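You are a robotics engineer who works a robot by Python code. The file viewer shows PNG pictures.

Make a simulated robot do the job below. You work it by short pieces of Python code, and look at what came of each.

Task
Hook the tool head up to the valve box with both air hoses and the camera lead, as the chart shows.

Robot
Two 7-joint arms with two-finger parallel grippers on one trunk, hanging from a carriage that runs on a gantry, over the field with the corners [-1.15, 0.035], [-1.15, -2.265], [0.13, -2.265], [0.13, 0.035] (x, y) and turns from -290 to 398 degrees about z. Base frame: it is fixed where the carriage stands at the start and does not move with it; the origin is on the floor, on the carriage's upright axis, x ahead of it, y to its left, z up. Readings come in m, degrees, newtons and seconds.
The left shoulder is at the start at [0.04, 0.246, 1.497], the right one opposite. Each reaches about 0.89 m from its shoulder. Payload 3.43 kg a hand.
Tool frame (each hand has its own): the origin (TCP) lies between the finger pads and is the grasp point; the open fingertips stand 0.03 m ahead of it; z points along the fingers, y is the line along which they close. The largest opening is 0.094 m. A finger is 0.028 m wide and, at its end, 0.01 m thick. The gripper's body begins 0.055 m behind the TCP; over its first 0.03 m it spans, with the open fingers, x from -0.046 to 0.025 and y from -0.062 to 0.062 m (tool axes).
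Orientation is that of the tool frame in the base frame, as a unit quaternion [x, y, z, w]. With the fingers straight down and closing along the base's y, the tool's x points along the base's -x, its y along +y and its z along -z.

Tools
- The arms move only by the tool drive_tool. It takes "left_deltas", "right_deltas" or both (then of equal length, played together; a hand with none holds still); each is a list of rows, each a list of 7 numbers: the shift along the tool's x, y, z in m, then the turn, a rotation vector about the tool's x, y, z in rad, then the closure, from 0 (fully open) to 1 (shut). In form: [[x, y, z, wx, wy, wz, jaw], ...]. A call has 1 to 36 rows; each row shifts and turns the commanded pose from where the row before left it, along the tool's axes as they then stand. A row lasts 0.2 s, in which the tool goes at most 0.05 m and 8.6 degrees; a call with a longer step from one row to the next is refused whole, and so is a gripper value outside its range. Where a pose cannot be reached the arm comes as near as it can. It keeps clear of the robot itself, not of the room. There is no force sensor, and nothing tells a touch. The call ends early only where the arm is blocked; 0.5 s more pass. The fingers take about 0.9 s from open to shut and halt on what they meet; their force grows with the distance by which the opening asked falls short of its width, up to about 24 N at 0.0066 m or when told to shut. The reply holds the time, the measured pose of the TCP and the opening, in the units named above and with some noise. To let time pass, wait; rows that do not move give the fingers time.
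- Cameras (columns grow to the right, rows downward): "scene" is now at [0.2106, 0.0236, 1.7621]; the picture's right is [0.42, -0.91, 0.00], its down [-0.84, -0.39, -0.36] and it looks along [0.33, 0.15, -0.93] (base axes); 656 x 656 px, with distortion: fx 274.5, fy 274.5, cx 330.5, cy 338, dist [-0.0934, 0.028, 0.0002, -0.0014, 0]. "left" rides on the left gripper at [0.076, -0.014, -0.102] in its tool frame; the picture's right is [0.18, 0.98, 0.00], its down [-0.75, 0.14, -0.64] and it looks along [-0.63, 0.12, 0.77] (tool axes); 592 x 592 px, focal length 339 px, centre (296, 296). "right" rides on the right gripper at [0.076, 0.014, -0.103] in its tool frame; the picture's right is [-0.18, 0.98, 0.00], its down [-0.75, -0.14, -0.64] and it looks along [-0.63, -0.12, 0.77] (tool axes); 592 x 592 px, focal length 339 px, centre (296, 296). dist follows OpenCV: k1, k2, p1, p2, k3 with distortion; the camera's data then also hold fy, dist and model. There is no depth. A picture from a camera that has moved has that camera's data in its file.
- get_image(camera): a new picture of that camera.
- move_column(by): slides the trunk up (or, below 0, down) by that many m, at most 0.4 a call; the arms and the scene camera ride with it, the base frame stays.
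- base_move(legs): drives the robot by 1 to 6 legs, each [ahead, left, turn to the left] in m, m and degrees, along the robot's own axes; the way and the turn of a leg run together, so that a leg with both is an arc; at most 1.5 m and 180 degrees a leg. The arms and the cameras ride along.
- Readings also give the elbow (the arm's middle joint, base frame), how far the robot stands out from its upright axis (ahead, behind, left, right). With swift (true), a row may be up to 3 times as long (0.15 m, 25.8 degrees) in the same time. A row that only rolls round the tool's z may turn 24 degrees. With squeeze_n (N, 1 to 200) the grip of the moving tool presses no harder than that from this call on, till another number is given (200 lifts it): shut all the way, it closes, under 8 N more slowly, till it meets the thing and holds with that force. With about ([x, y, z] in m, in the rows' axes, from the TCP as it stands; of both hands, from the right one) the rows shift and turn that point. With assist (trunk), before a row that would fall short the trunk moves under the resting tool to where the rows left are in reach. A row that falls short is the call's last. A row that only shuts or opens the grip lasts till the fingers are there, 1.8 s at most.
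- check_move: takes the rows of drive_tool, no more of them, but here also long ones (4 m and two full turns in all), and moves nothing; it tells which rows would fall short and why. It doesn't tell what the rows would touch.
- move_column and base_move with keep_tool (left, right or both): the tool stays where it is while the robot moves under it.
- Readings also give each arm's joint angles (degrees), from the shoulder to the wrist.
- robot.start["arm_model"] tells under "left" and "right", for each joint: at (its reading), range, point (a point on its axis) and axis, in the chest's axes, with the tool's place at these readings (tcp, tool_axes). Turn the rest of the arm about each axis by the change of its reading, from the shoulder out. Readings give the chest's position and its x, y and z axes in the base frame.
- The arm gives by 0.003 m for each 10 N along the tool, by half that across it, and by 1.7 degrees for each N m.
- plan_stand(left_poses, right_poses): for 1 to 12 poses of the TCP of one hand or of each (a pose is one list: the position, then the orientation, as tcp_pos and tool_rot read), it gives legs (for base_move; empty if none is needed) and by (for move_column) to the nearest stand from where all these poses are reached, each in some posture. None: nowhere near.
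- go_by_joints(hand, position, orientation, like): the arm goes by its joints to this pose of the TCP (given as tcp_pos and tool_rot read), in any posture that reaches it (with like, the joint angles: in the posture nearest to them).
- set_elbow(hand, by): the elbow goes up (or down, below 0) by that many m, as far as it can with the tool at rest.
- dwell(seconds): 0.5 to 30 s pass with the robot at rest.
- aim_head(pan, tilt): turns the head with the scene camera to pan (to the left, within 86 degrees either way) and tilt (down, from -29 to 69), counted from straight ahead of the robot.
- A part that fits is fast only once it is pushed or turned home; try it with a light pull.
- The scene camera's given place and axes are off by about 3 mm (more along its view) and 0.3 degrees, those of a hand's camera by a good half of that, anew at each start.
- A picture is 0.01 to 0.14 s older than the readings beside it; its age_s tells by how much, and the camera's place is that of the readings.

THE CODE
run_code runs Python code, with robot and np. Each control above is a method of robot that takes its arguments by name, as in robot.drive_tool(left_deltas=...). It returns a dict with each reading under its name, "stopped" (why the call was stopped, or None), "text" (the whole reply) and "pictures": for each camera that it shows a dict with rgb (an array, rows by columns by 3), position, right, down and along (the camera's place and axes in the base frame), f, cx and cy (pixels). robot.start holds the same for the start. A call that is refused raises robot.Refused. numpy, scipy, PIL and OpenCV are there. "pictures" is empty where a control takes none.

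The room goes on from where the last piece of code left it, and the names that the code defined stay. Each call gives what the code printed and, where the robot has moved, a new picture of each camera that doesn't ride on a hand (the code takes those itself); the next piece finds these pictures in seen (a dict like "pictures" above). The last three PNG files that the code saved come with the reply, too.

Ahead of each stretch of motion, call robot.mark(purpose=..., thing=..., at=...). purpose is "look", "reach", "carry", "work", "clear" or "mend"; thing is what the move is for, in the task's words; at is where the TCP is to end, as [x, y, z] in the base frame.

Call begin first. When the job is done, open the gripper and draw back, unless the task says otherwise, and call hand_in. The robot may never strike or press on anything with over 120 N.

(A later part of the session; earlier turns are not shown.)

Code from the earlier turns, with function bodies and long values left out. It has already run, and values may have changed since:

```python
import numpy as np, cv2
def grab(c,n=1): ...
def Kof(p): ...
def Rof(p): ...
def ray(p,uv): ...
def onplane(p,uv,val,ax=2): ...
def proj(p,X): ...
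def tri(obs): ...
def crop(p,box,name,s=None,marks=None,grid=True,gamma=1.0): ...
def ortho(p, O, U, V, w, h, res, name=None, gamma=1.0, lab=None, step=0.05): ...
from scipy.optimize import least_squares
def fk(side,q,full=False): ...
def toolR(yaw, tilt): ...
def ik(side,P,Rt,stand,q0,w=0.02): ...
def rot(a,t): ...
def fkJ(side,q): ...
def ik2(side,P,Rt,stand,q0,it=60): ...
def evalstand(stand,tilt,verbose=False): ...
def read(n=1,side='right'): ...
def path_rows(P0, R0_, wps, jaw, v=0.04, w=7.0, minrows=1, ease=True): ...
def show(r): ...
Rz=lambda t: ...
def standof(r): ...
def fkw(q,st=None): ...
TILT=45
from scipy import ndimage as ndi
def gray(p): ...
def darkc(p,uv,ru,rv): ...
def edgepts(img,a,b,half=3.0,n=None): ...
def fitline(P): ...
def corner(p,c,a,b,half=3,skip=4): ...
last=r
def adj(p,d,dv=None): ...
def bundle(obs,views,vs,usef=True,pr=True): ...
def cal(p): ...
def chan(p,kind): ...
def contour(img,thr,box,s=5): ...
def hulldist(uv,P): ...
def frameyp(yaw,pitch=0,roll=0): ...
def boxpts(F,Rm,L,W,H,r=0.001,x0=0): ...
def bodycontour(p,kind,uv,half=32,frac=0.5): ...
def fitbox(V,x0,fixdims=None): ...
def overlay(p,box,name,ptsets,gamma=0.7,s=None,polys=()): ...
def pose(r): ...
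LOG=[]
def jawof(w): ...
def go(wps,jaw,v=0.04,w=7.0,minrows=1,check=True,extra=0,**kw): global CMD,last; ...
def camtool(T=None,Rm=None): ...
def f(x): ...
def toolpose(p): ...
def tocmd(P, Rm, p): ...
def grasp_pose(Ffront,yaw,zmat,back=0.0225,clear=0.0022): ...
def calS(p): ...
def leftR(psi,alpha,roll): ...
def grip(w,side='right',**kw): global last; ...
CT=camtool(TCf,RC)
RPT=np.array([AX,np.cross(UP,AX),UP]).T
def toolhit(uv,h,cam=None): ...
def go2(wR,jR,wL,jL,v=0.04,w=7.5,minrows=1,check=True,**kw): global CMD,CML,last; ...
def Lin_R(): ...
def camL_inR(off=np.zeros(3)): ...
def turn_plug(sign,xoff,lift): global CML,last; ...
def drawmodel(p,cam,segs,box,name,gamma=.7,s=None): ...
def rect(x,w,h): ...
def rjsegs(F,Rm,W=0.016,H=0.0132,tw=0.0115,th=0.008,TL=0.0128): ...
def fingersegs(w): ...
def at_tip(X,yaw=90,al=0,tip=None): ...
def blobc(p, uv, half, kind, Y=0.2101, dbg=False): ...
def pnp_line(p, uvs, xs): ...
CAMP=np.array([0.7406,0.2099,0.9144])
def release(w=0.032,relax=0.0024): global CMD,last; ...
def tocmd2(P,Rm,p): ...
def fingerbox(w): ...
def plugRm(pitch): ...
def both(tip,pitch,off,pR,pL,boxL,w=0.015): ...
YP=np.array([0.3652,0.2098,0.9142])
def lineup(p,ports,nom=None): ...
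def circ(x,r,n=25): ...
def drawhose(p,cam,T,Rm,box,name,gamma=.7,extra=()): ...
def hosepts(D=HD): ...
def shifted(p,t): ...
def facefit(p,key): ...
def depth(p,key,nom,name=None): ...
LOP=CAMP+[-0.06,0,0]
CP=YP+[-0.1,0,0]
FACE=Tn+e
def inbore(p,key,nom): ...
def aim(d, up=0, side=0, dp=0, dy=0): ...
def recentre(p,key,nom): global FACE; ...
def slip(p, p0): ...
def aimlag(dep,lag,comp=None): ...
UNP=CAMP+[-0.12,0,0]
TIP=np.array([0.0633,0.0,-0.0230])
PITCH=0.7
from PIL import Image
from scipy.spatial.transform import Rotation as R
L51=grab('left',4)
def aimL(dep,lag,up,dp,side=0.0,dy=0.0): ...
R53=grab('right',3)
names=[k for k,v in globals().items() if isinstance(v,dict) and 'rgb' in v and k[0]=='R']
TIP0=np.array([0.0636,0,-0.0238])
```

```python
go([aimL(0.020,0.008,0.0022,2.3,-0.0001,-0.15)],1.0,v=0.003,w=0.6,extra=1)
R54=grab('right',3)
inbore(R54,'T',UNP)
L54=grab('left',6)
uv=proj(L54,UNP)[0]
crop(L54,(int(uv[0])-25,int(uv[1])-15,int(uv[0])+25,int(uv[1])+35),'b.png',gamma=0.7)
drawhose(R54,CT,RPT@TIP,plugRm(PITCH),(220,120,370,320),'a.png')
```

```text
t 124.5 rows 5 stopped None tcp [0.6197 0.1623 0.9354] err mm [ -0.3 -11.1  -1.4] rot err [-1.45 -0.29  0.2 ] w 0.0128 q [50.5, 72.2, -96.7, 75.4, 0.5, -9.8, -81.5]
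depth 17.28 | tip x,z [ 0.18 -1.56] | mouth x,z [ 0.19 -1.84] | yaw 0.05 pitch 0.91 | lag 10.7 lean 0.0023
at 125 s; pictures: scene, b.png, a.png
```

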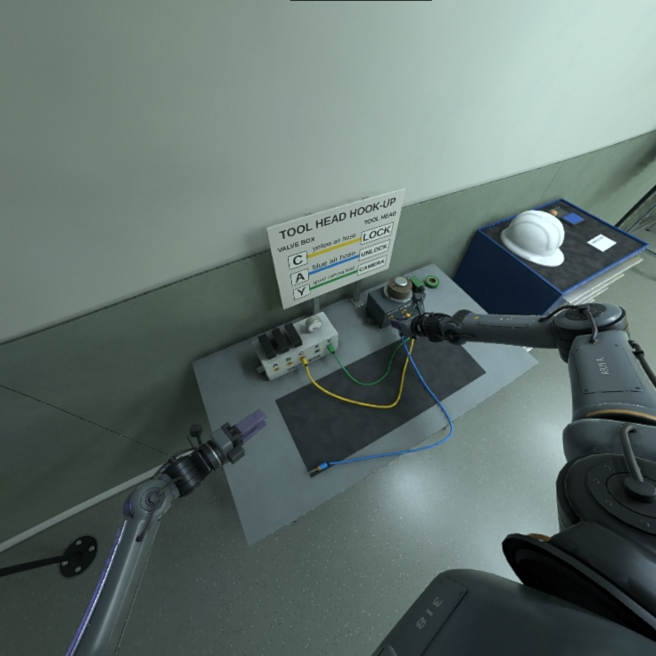

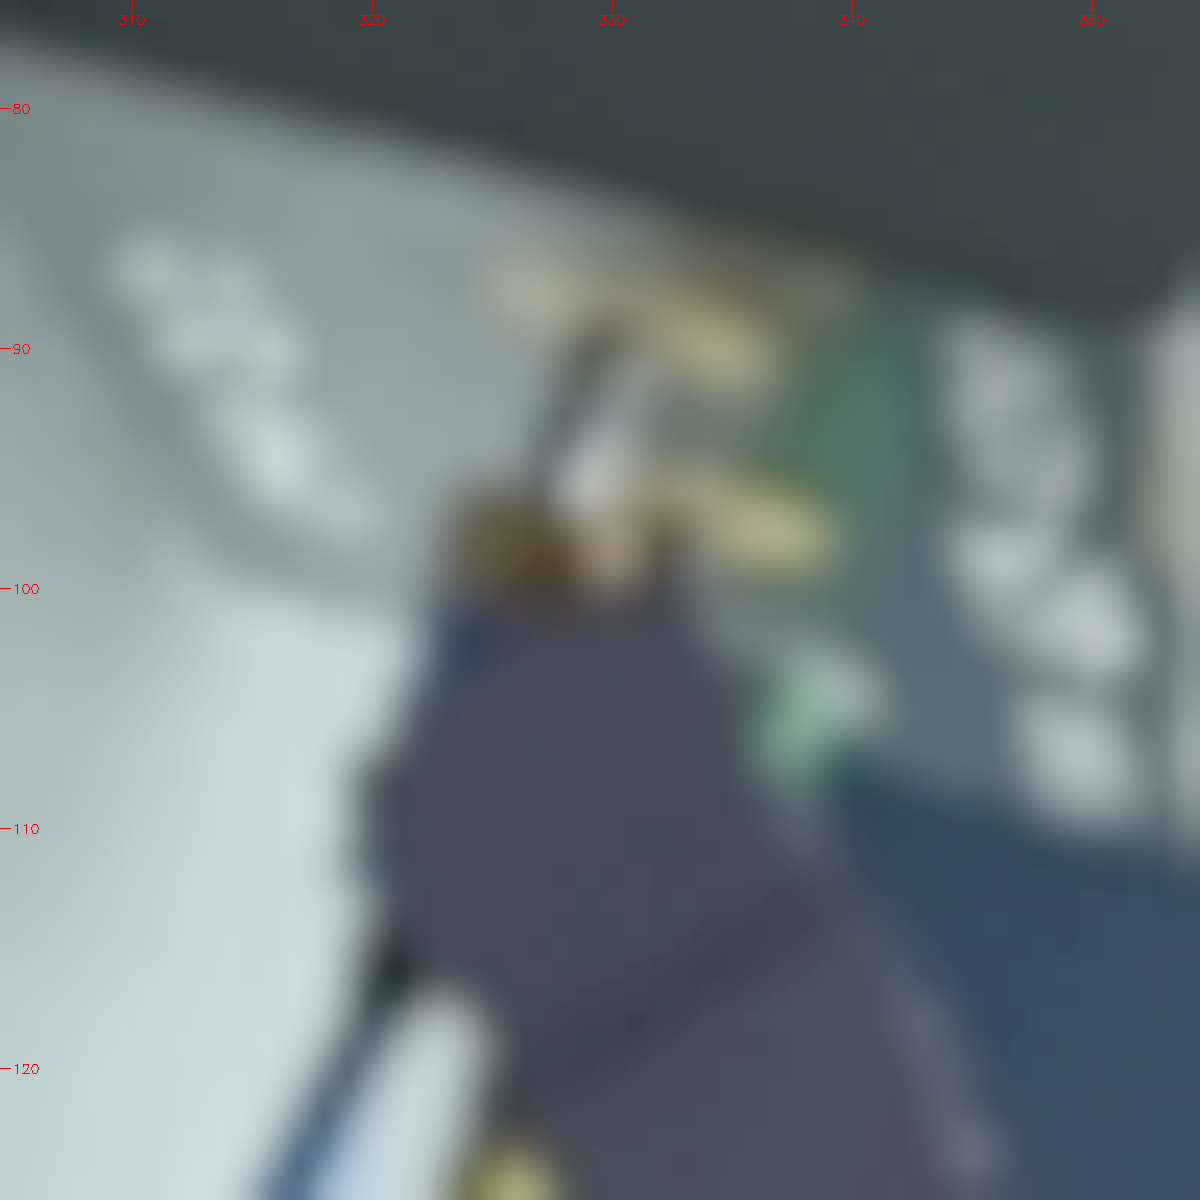

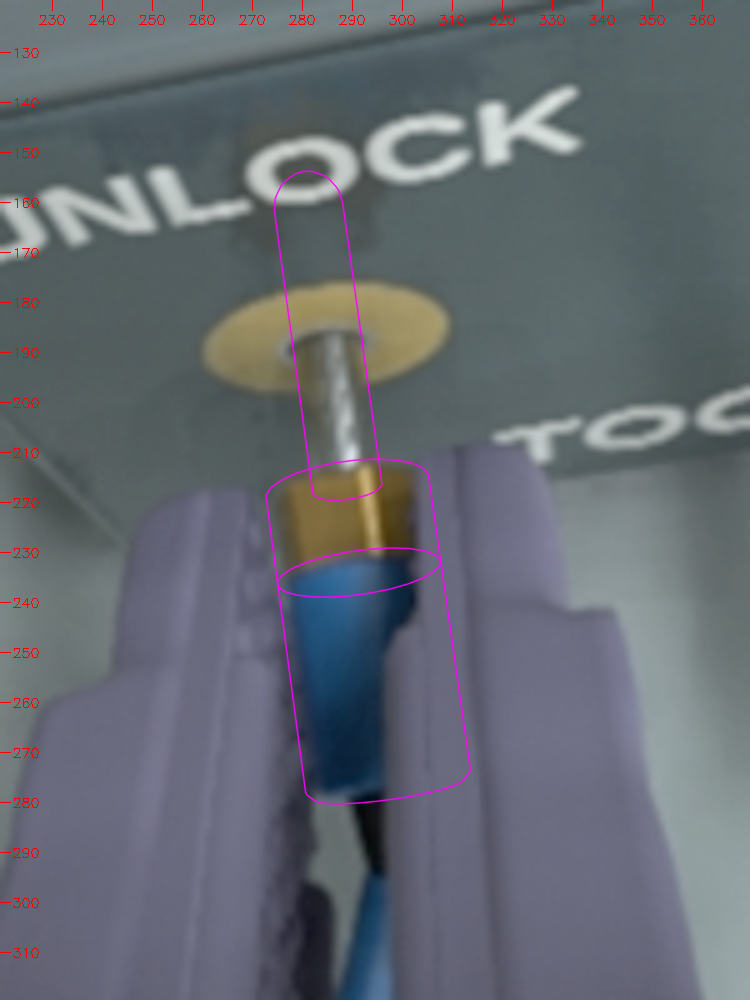

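```python
def sideimg(p,x,ys,zs,dy=0,dz=0):
    Y,Z=np.meshgrid(ys+dy,zs+dz); X=np.c_[np.full(Y.size,x),Y.ravel(),Z.ravel()]; uv=proj(p,X)
    return np.stack([ndi.map_coordinates(p['rgb'][...,c].astype(float),uv[:,::-1].T,order=3).reshape(Y.shape) for c in range(3)],-1)
def regside(p,ref,x,ys,zs):
    a=sideimg(ref,x,ys,zs); a=(a-a.mean((0,1)))/a.std()
    def f(t):
        b=sideimg(p,x,ys,zs,t[0]*1e-3,t[1]*1e-3); return ((b-b.mean((0,1)))/b.std()-a).ravel()
    best=min(((np.sum(f((u,v))**2),u,v) for u in np.arange(-6,6.1,1.5) for v in np.arange(-6,6.1,1.5)))
    s=least_squares(f,np.array(best[1:])+0.01,diff_step=None,jac=lambda t:np.array([(f(t+d)-f(t-d))/0.2 for d in np.eye(2)*0.1]).T); return s.x*1e-3
t=regside(L54,L51,0.6206,np.arange(0.205,0.235,0.0007),np.arange(0.870,0.905,0.0007)); print(t)
t2=regside(L54,L51,0.6206,np.arange(0.20,0.235,0.0007),np.arange(0.935,0.965,0.0007)); print(t2)
t=(t+t2)/2
ys=np.arange(0.125,0.225,0.0001); zs=np.arange(0.935,0.895,-0.0001)
A=sideimg(L51,0.6206,ys,zs); B=sideimg(L54,0.6206,ys,zs,*t)
im=(np.clip(np.vstack([A,B]),0,255)/255)**0.7*255; im=im.astype(np.uint8).copy()
for o in (0,len(zs)):
    for z in (0.9144,):
        r=int(round((0.935-z)/0.0001))+o; im[r,::6]=(255,0,0)
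Image.fromarray(im).save('a.png')
```

```text
[ 0.0014 -0.0019]
[ 0.0011 -0.0011]
at 125 s; pictures: a.png
```

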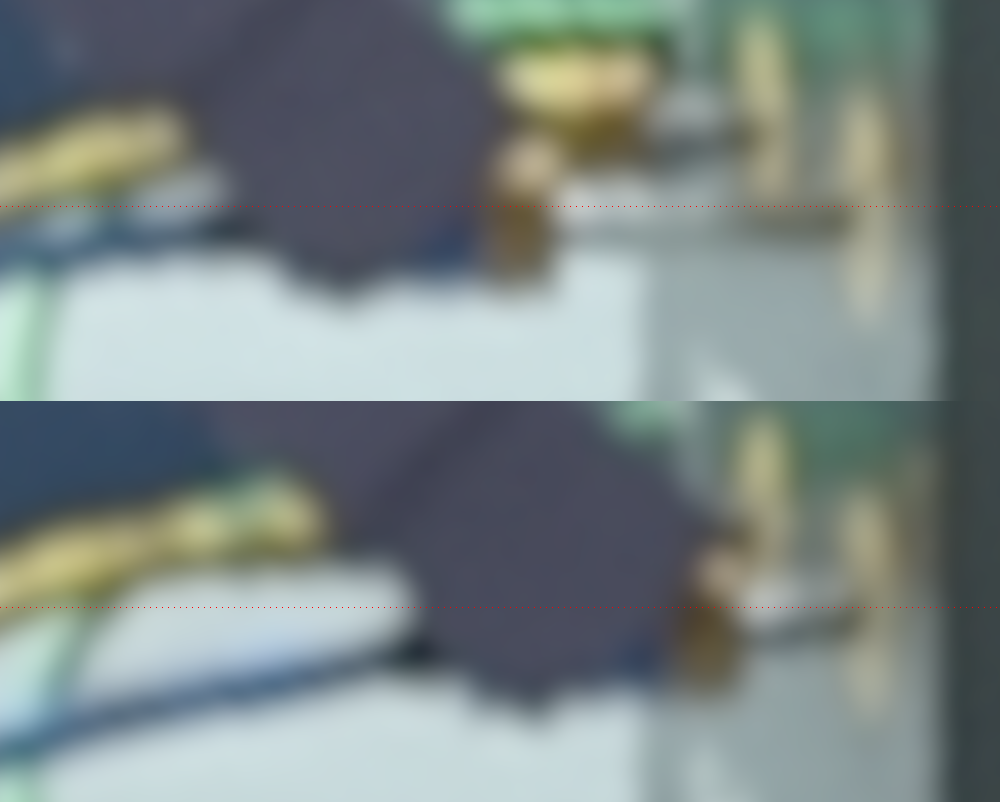

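```python
go([aimL(0.020,0.008,0.0044,1.0,-0.0001,-0.15),aimL(0.022,0.010,0.0048,1.0,-0.0001,-0.15)],1.0,v=0.0015,w=0.7,extra=1)
R55=grab('right',3)
inbore(R55,'T',UNP)
def sideview(L,name,x=0.6206,ref=L51):
    t=(regside(L,ref,0.6206,np.arange(0.205,0.235,0.0007),np.arange(0.870,0.905,0.0007))+regside(L,ref,0.6206,np.arange(0.20,0.235,0.0007),np.arange(0.935,0.965,0.0007)))/2
    ys=np.arange(0.125,0.225,0.0001); zs=np.arange(0.935,0.895,-0.0001)
    im=((np.clip(sideimg(L,x,ys,zs,*t),0,255)/255)**0.7*255).astype(np.uint8).copy(); im[206,::6]=(255,0,0); Image.fromarray(im).save(name)
L55=grab('left',6); sideview(L55,'b.png')
drawhose(R55,CT,RPT@TIP,plugRm(PITCH),(220,120,370,320),'a.png')
```

```text
t 126.2 rows 8 stopped None tcp [0.6198 0.1647 0.9377] err mm [ -0.2 -13.2  -2.7] rot err [-1.56 -0.32  0.28] w 0.0128 q [51.5, 72.3, -96.3, 75.3, -2.4, -9.5, -81.4]
depth 17.50 | tip x,z [ 0.01 -1.21] | mouth x,z [ 0.07 -1.  ] | yaw 0.20 pitch -0.70 | lag 14.5 lean 0.0028
at 126 s; pictures: scene, b.png, a.png
```

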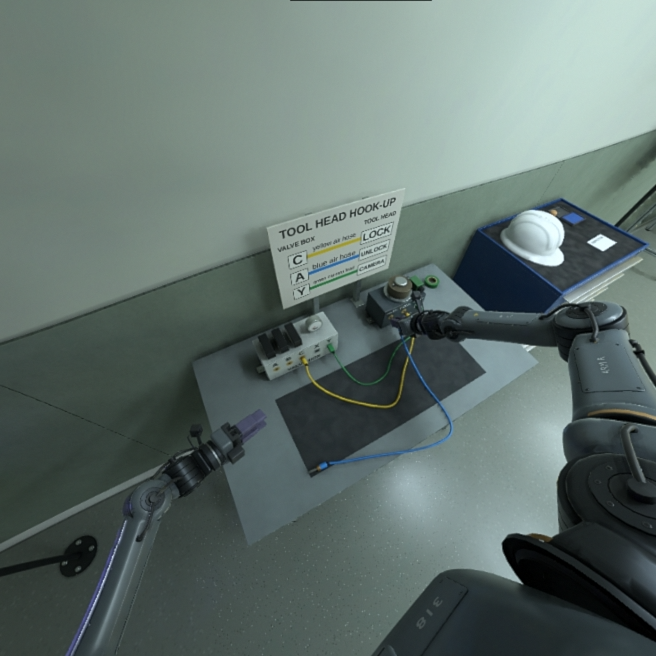

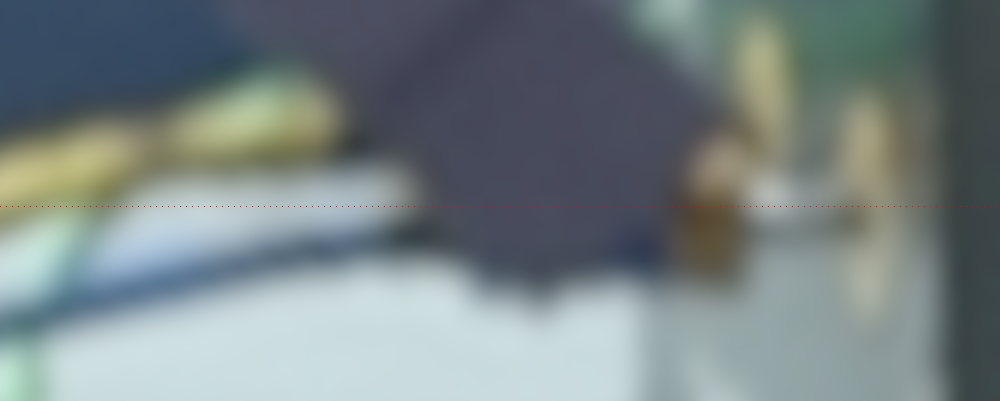

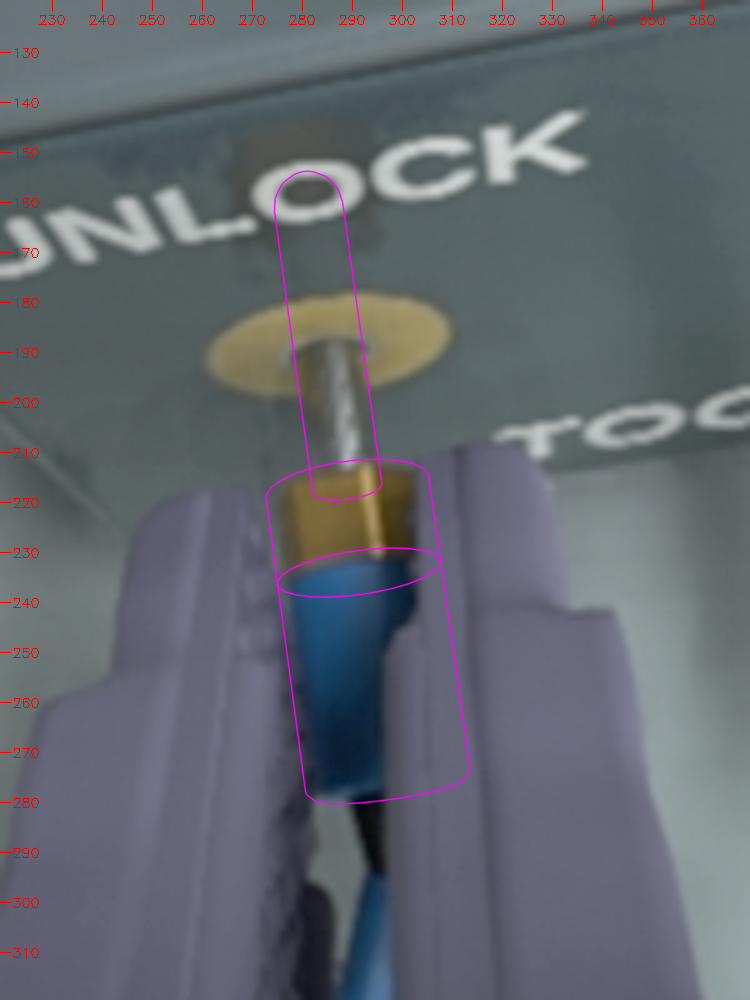

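```python
go([aimL(0.022,0.010,0.0068,1.5,-0.0001,-0.3)],1.0,v=0.0007,w=0.7,extra=1)
R56=grab('right',3)
inbore(R56,'T',UNP)
L56=grab('left',6); sideview(L56,'b.png')
```

```text
t 127.3 rows 5 stopped None tcp [0.6197 0.165  0.9378] err mm [ -0.2 -12.7  -4.2] rot err [-1.96 -0.14  0.24] w 0.0128 q [51.4, 72.3, -96.2, 75.4, -2.2, -9.6, -81.2]
depth 17.87 | tip x,z [ 0.1  -0.94] | mouth x,z [ 0.09 -0.78] | yaw -0.03 pitch -0.53 | lag 14.1 lean 0.0028
at 127 s; pictures: scene, b.png
```

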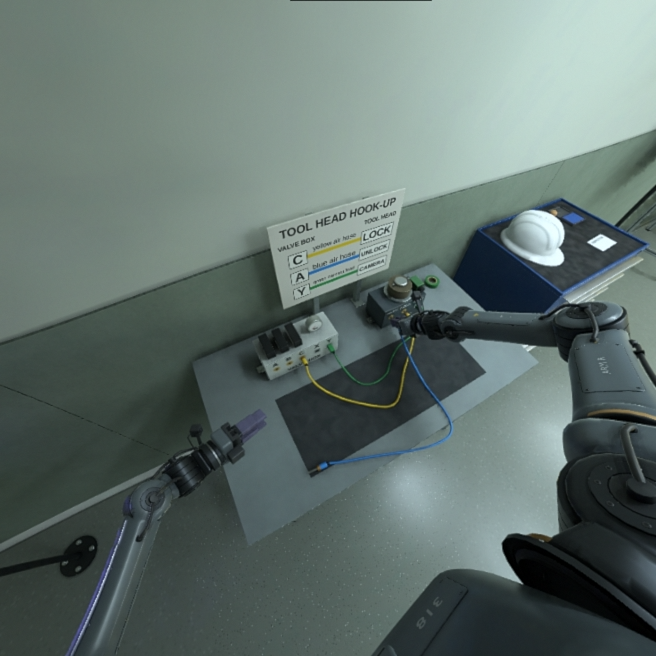

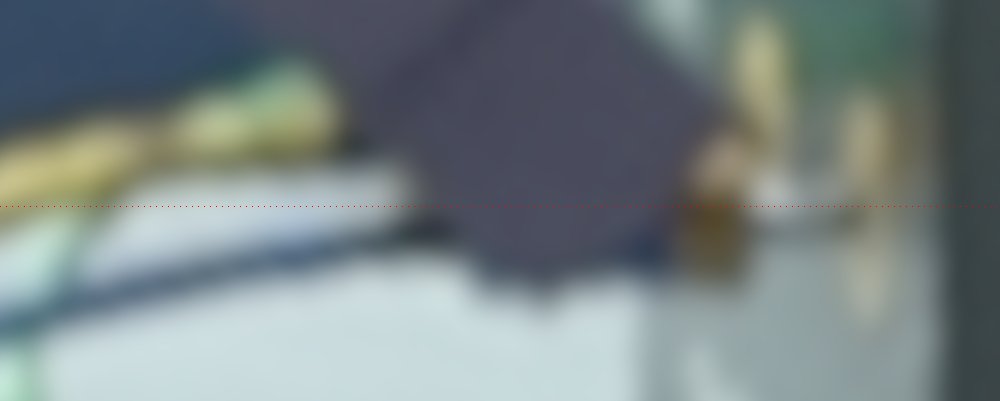

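```python
ys=np.arange(-0.05,0.35,0.0004); zs=np.arange(1.20,0.84,-0.0004)
im=((np.clip(sideimg(L56,0.62,ys,zs),0,255)/255)**0.7*255).astype(np.uint8); Image.fromarray(im).save('a.png')
S=grab('scene',4); crop(S,(350,255,490,365),'b.png',gamma=0.7)
Image.fromarray(R56['rgb']).resize((1184,1184),Image.BICUBIC).save('c.png')
print(last['right_elbow'],last['text'])
```

```text
[0.6476, -0.2194, 1.3315] clock: 127.3
left_tcp_pos: [0.0583, 0.0425, 1.0025]
left_tool_rot: [0.465, 0.641, 0.494, 0.359]
left_gripper_width: 0.0298
left_joint angles: [31.0, 26.1, -51.3, 77.4, -41.2, 18.7, -66.5]
left_elbow: [-0.2834, -0.2958, 1.1576]
right_tcp_pos: [0.6197, 0.165, 0.9378]
right_tool_rot: [0.656, 0.656, 0.265, -0.263]
right_gripper_width: 0.0128
right_joint angles: [51.4, 72.3, -96.2, 75.4, -2.2, -9.6, -81.2]
right_elbow: [0.6476, -0.2194, 1.3315]
right joints allow a turn about the tool's z of: [360.0, -100.0]
trunk travel left (down, up): [-0.57, 0.211]
robot x, y, heading: [0.1206, -0.4524, 99.6]
stands out: [0.584, 0.094, 0.459, 0.637]
chest position: [0.1204, -0.4529, 1.4167]
chest axes: [[-0.166, 0.9861, -0.0027], [-0.9861, -0.166, 0.0006], [0.0001, 0.0028, 1.0]]
head pan, tilt: [-38.0, 55.9]
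at 127 s; pictures: a.png, b.png, c.png
```

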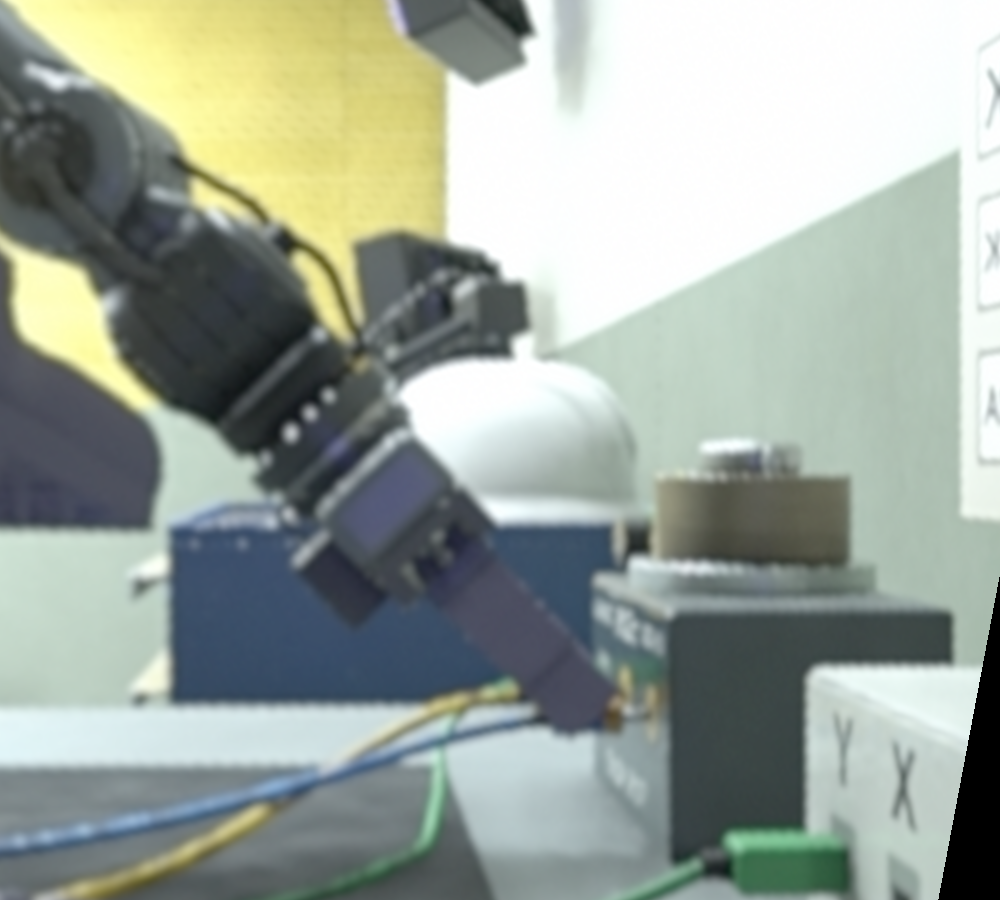

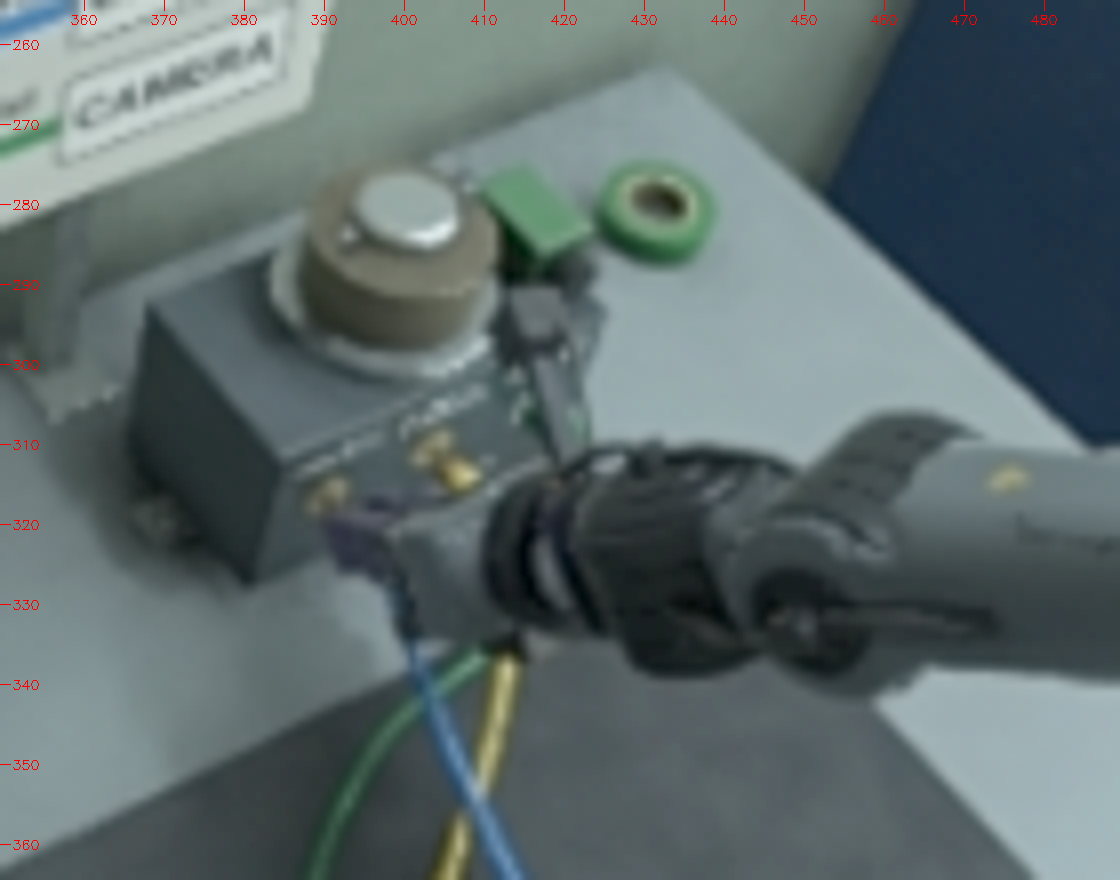

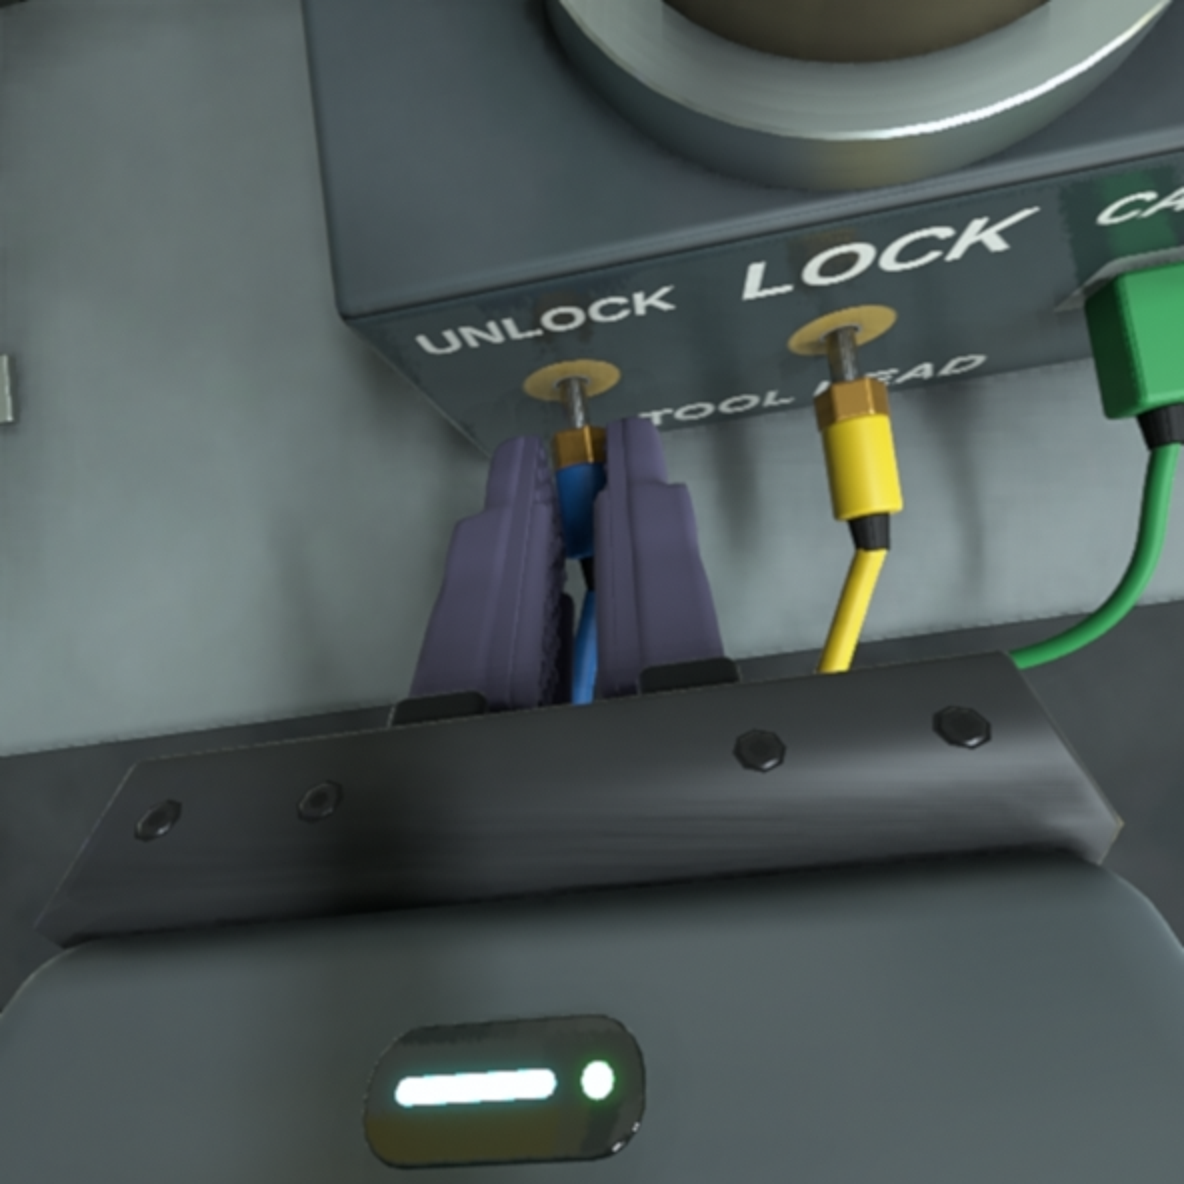

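```python
go([aimL(0.0175,0.0,0.0,0.0)],1.0,v=0.005,w=0.7,extra=1)
R57=grab('right',3)
inbore(R57,'T',UNP)
L57=grab('left',6); sideview(L57,'b.png')
drawhose(R57,CT,RPT@TIP,plugRm(PITCH),(220,120,370,320),'a.png')
```

```text
t 128.6 rows 6 stopped None tcp [0.6198 0.1649 0.9381] err mm [-0.4  1.1  1.8] rot err [-0.02  0.01  0.18] w 0.0128 q [50.7, 72.7, -96.2, 75.8, -1.1, -9.6, -81.3]
depth 17.89 | tip x,z [-0.03 -0.13] | mouth x,z [ 0.02 -0.1 ] | yaw 0.17 pitch -0.11 | lag -0.4 lean 0.0000
at 129 s; pictures: scene, b.png, a.png
```

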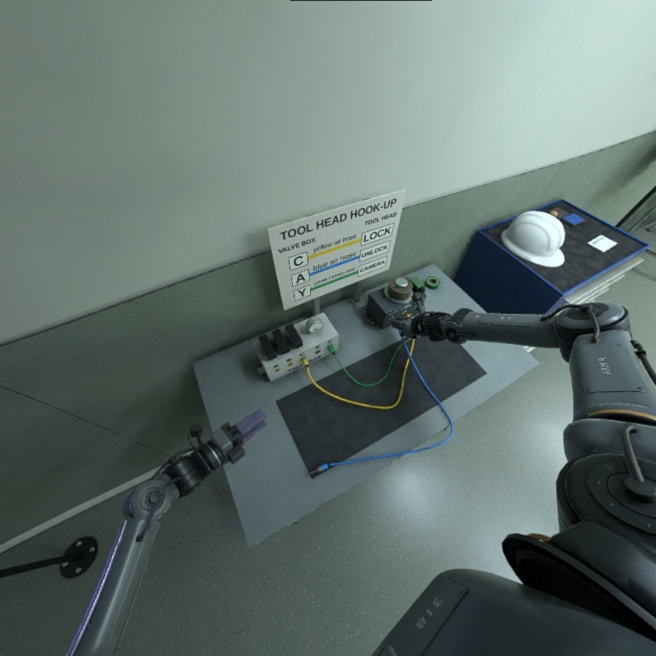

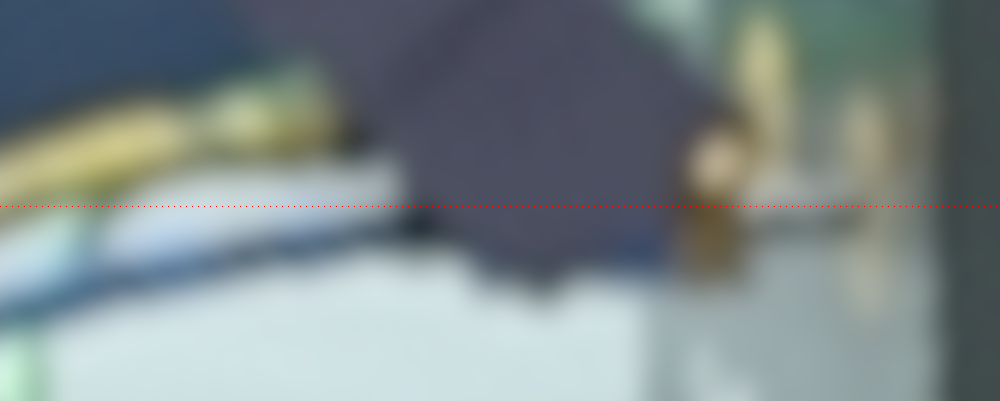

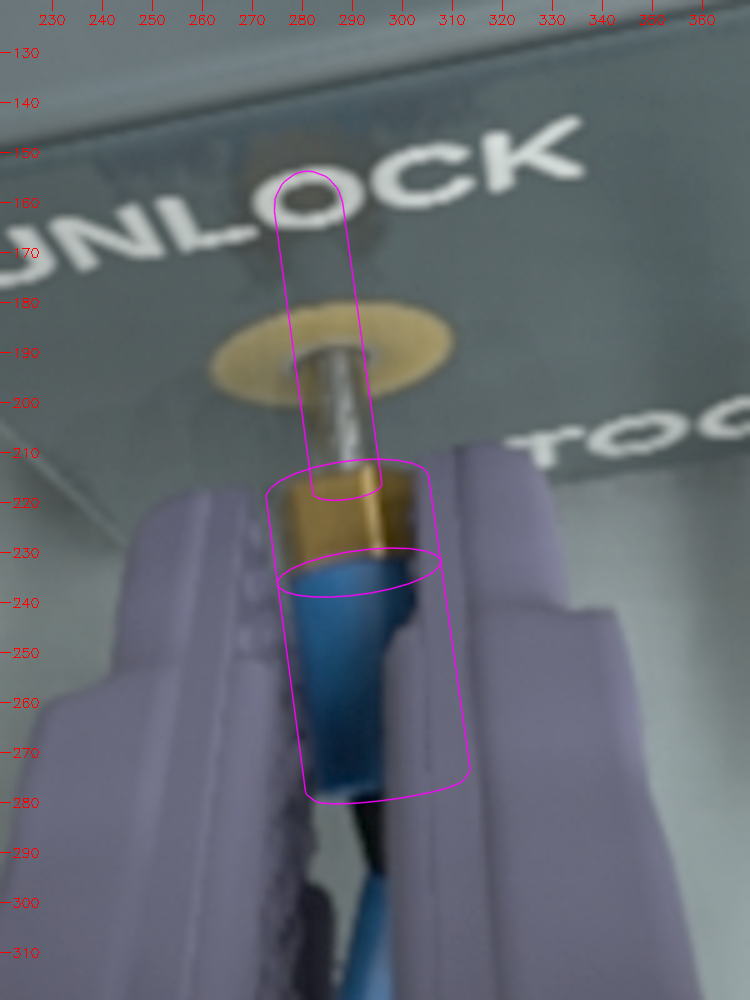

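```python
go([aimL(0.0179,-0.0055,-0.0008,-0.3)],1.0,v=0.003,w=0.7,extra=1)
R58=grab('right',3)
inbore(R58,'T',UNP)
drawhose(R58,CT,RPT@TIP,plugRm(PITCH),(220,120,370,320),'a.png')
```

```text
t 129.5 rows 3 stopped None tcp [0.6205 0.1619 0.9374] err mm [0.3 3.1 1.6] rot err [0.9  0.12 0.14] w 0.0128 q [50.1, 73.1, -96.2, 76.6, 0.0, -10.0, -81.4]
depth 15.20 | tip x,z [-0.13  0.88] | mouth x,z [-0.09  0.74] | yaw 0.14 pitch 0.55 | lag -2.8 lean -0.0006
at 130 s; pictures: scene, a.png
```

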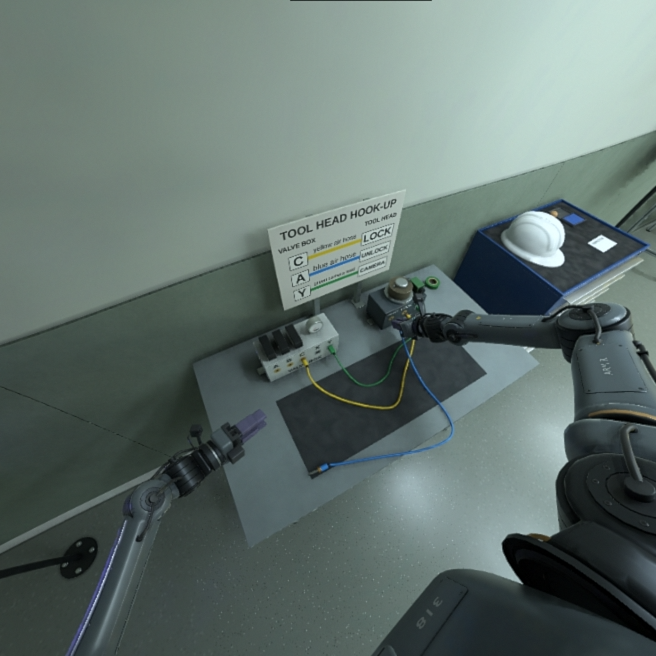

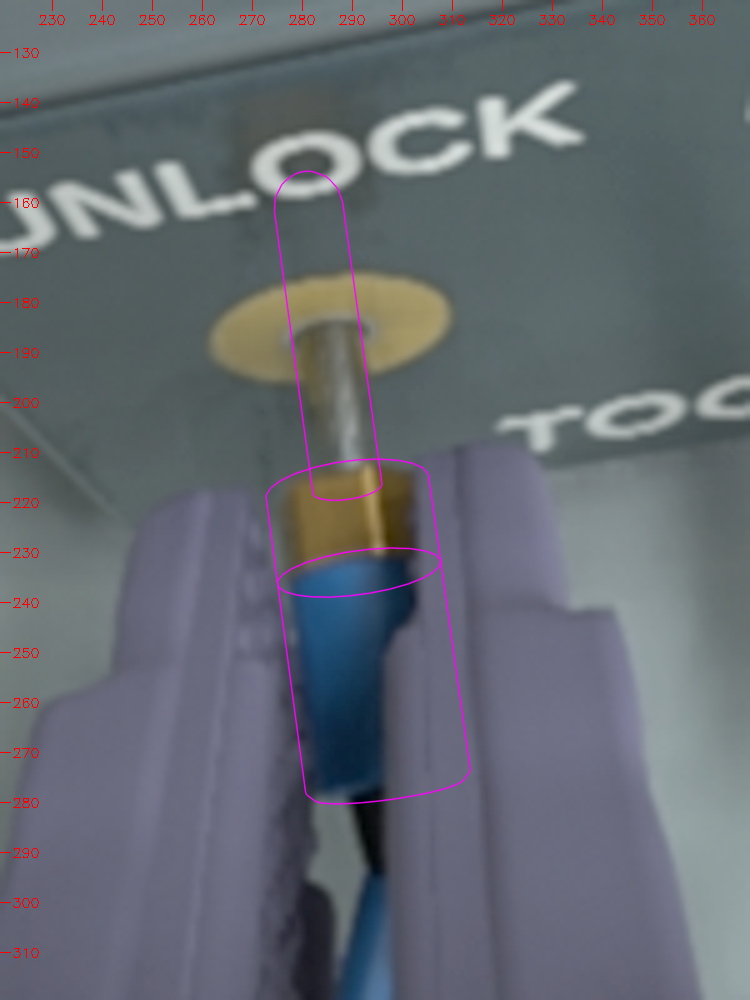

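```python
go([aimL(0.0152,0.0028,0.0022,0.6),aimL(0.0185,0.003,0.0022,0.6)],1.0,v=0.003,w=0.7,extra=1)
R59=grab('right',3)
inbore(R59,'T',UNP)
```

```text
t 130.8 rows 6 stopped None tcp [0.6212 0.1637 0.9384] err mm [ 1.  -3.8  0.3] rot err [-0.15 -0.    0.44] w 0.0128 q [50.3, 72.7, -96.0, 75.9, -0.4, -9.7, -81.6]
depth 17.25 | tip x,z [-0.11  0.79] | mouth x,z [-0.04  0.66] | yaw 0.23 pitch 0.45 | lag 4.2 lean 0.0008
at 131 s; pictures: scene
```

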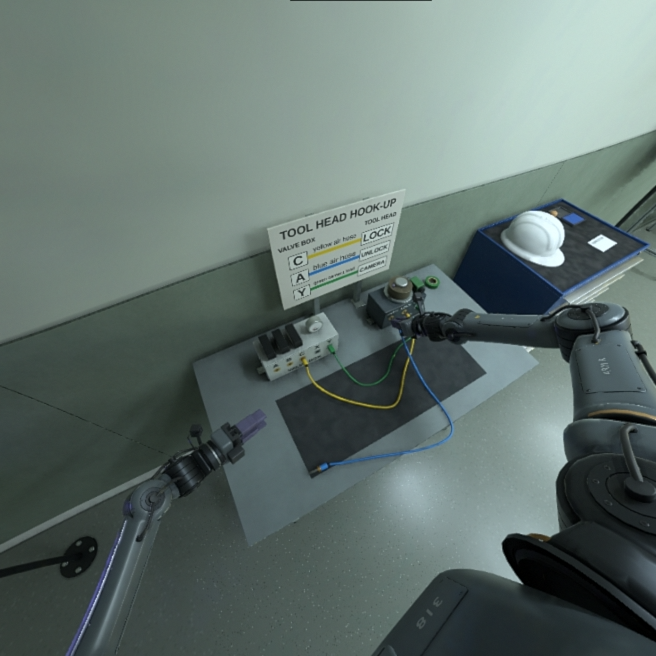

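```python
def aimS(dep,lag,comp=None):
    L=lag if comp is None else comp
    return aimL(dep,lag,0.44*L-0.0003,0.135*L*1000-0.2,0.0,-0.02*L*1000-0.1)
go([aimS(0.020,0.0065)],1.0,v=0.003,w=0.7,extra=1)
R60=grab('right',3)
inbore(R60,'T',UNP)
```

```text
t 131.5 rows 3 stopped None tcp [0.6197 0.1661 0.9373] err mm [-0.3 -6.4 -1.1] rot err [-0.26  0.09  0.44] w 0.0128 q [50.6, 72.5, -95.8, 75.6, -1.0, -9.5, -81.4]
depth 18.36 | tip x,z [-0.07  0.68] | mouth x,z [-0.05  0.62] | yaw 0.03 pitch 0.19 | lag 8.1 lean 0.0015
at 132 s; pictures: scene
```

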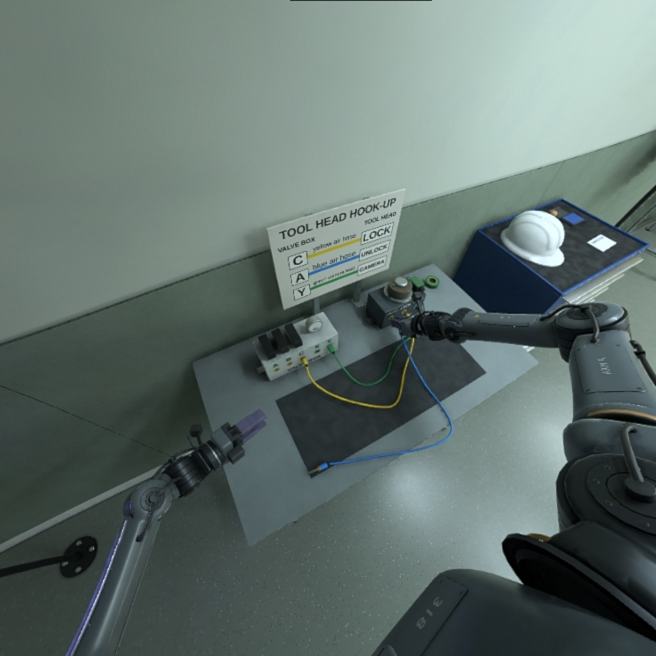

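```python
go([aimL(0.020,0.0065,0.0018,0.7,0.0,-0.23),aimL(0.020,0.013,0.0026,1.2,0.0,-0.35)],1.0,v=0.003,w=0.7,extra=1)
R61=grab('right',3)
inbore(R61,'T',UNP)
```

```text
t 132.6 rows 5 stopped None tcp [0.62   0.1674 0.9371] err mm [  0.1 -11.4  -0.9] rot err [-1.11  0.27  0.55] w 0.0128 q [50.7, 72.2, -95.6, 75.0, -1.3, -9.1, -81.2]
depth 19.16 | tip x,z [ 0.27 -0.35] | mouth x,z [ 0.29 -0.38] | yaw 0.04 pitch 0.09 | lag 13.8 lean 0.0027
at 133 s; pictures: scene
```

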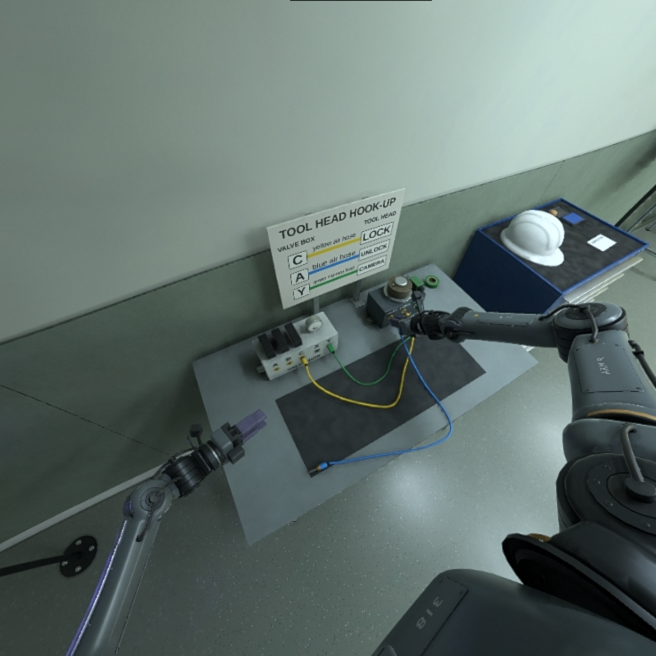

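```python
go([aimL(0.020,0.012,0.0030,1.1,-0.0004,-0.35),aimL(0.020,0.0175,0.0039,1.5,-0.0005,-0.45)],1.0,v=0.003,w=0.7,extra=1)
R62=grab('right',3)
inbore(R62,'T',UNP)
drawhose(R62,CT,RPT@TIP,plugRm(PITCH),(220,120,370,320),'a.png')
```

```text
t 133.9 rows 5 stopped None tcp [0.6205 0.1674 0.9365] err mm [  1.1 -15.8  -2.6] rot err [-1.59  0.16  0.51] w 0.0128 q [50.8, 72.0, -95.4, 74.8, -1.9, -9.3, -81.3]
depth 19.76 | tip x,z [ 0.3  -0.92] | mouth x,z [ 0.25 -0.86] | yaw -0.15 pitch -0.16 | lag 17.7 lean 0.0034
at 134 s; pictures: scene, a.png
```

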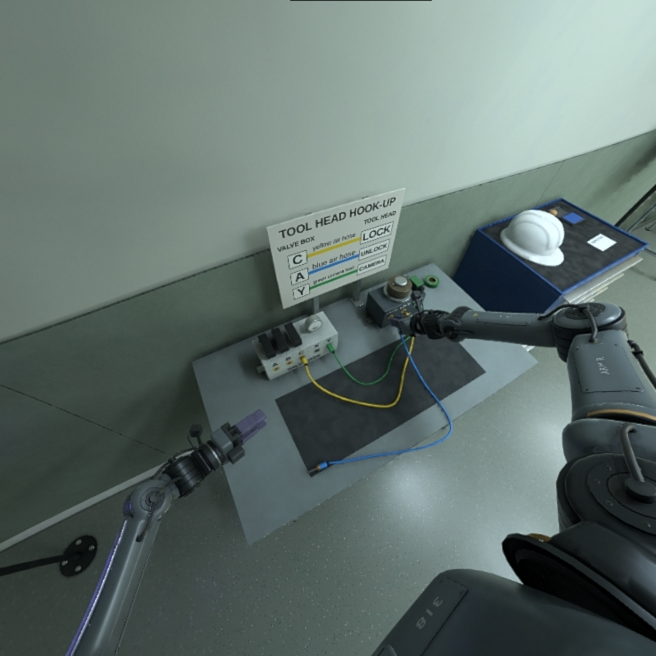

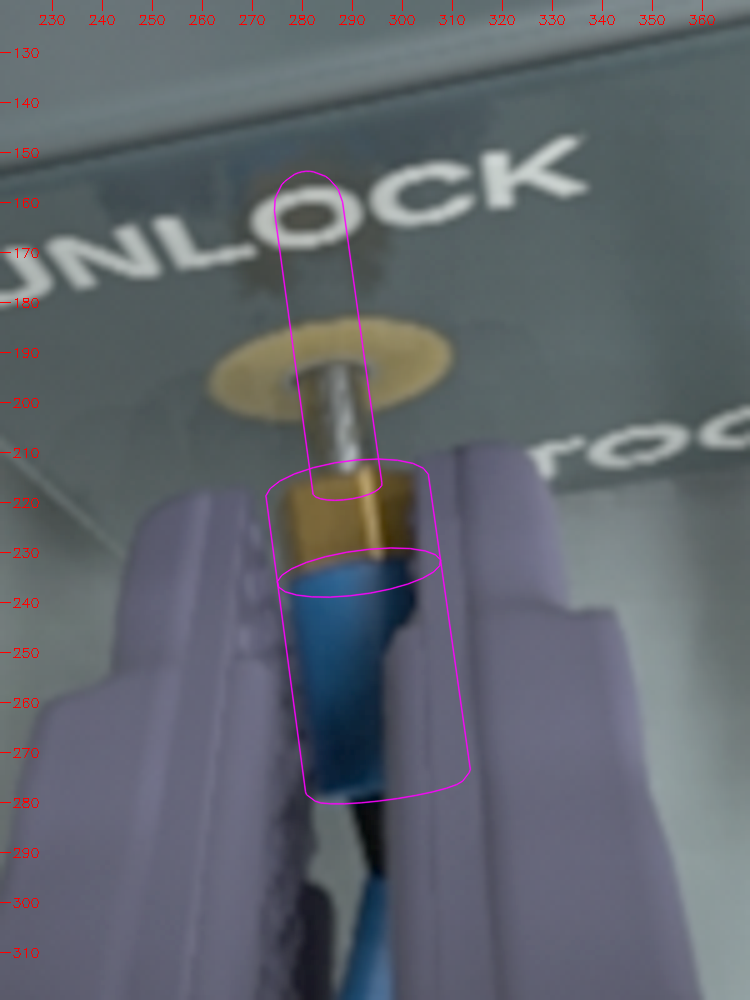

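```python
go([aimL(0.020,0.0175,0.0051,1.7,-0.0007,-0.4),aimL(0.020,0.022,0.0064,2.15,-0.0008,-0.45)],1.0,v=0.002,w=0.7,extra=1)
R63=grab('right',3)
inbore(R63,'T',UNP)
drawhose(R63,CT,RPT@TIP,plugRm(PITCH),(220,120,370,320),'a.png')
```

```text
t 135.1 rows 6 stopped None tcp [0.6197 0.169  0.9369] err mm [  0.6 -18.4  -4.2] rot err [-2.06 -0.09  0.67] w 0.0127 q [50.9, 71.8, -95.4, 74.5, -1.8, -9.1, -81.6]
depth 20.64 | tip x,z [ 0.13 -0.7 ] | mouth x,z [ 0.22 -0.7 ] | yaw 0.23 pitch -0.00 | lag 21.3 lean 0.0041
at 135 s; pictures: scene, a.png
```

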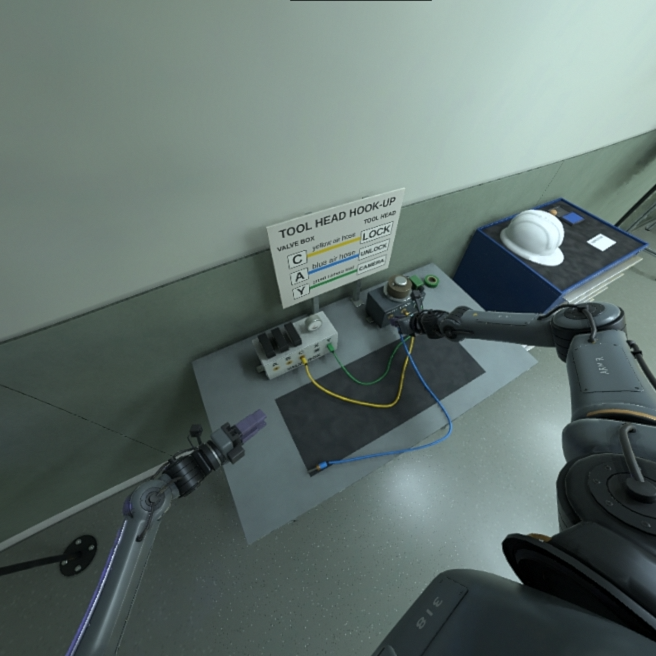

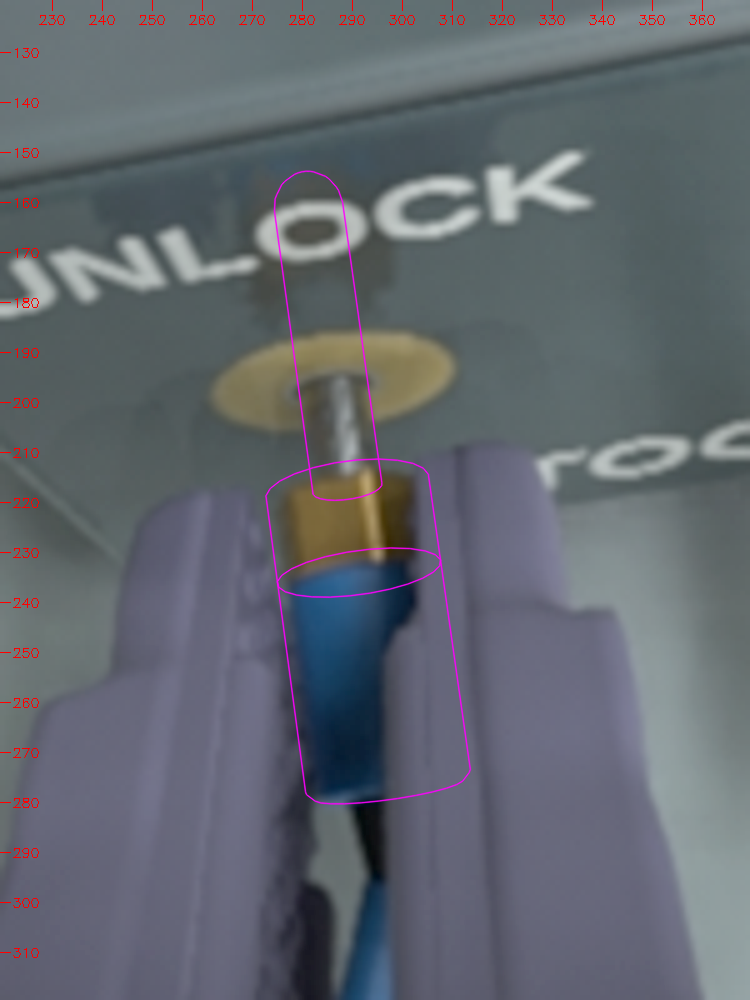

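```python
robot.mark(purpose='mend',thing='blue air hose at UNLOCK',at=[float(v) for v in aim(-0.004)[0]])
go([aimL(0.020,0.0,0.0,0.0),aimL(0.010,-0.003,-0.0007,-0.3),aimL(-0.004,0,0,0)],1.0,v=0.008,w=1.5,extra=2)
R64=grab('right',4)
inbore(R64,'T',UNP)
L64=grab('left',6); sideview(L64,'b.png')
drawhose(R64,CT,RPT@TIP,plugRm(PITCH),(220,90,370,290),'a.png')
```

```text
t 137.2 rows 10 stopped None tcp [0.6202 0.1423 0.9367] err mm [-0.   0.   0.4] rot err [ 0.09  0.18 -0.01] w 0.0128 q [48.3, 75.5, -95.7, 80.2, 1.0, -11.3, -81.7]
depth -4.49 | tip x,z [ 0.21 -0.25] | mouth x,z [ 0.21 -0.25] | yaw -0.00 pitch 0.06 | lag 0.5 lean 0.0000
at 137 s; pictures: scene, b.png, a.png
```

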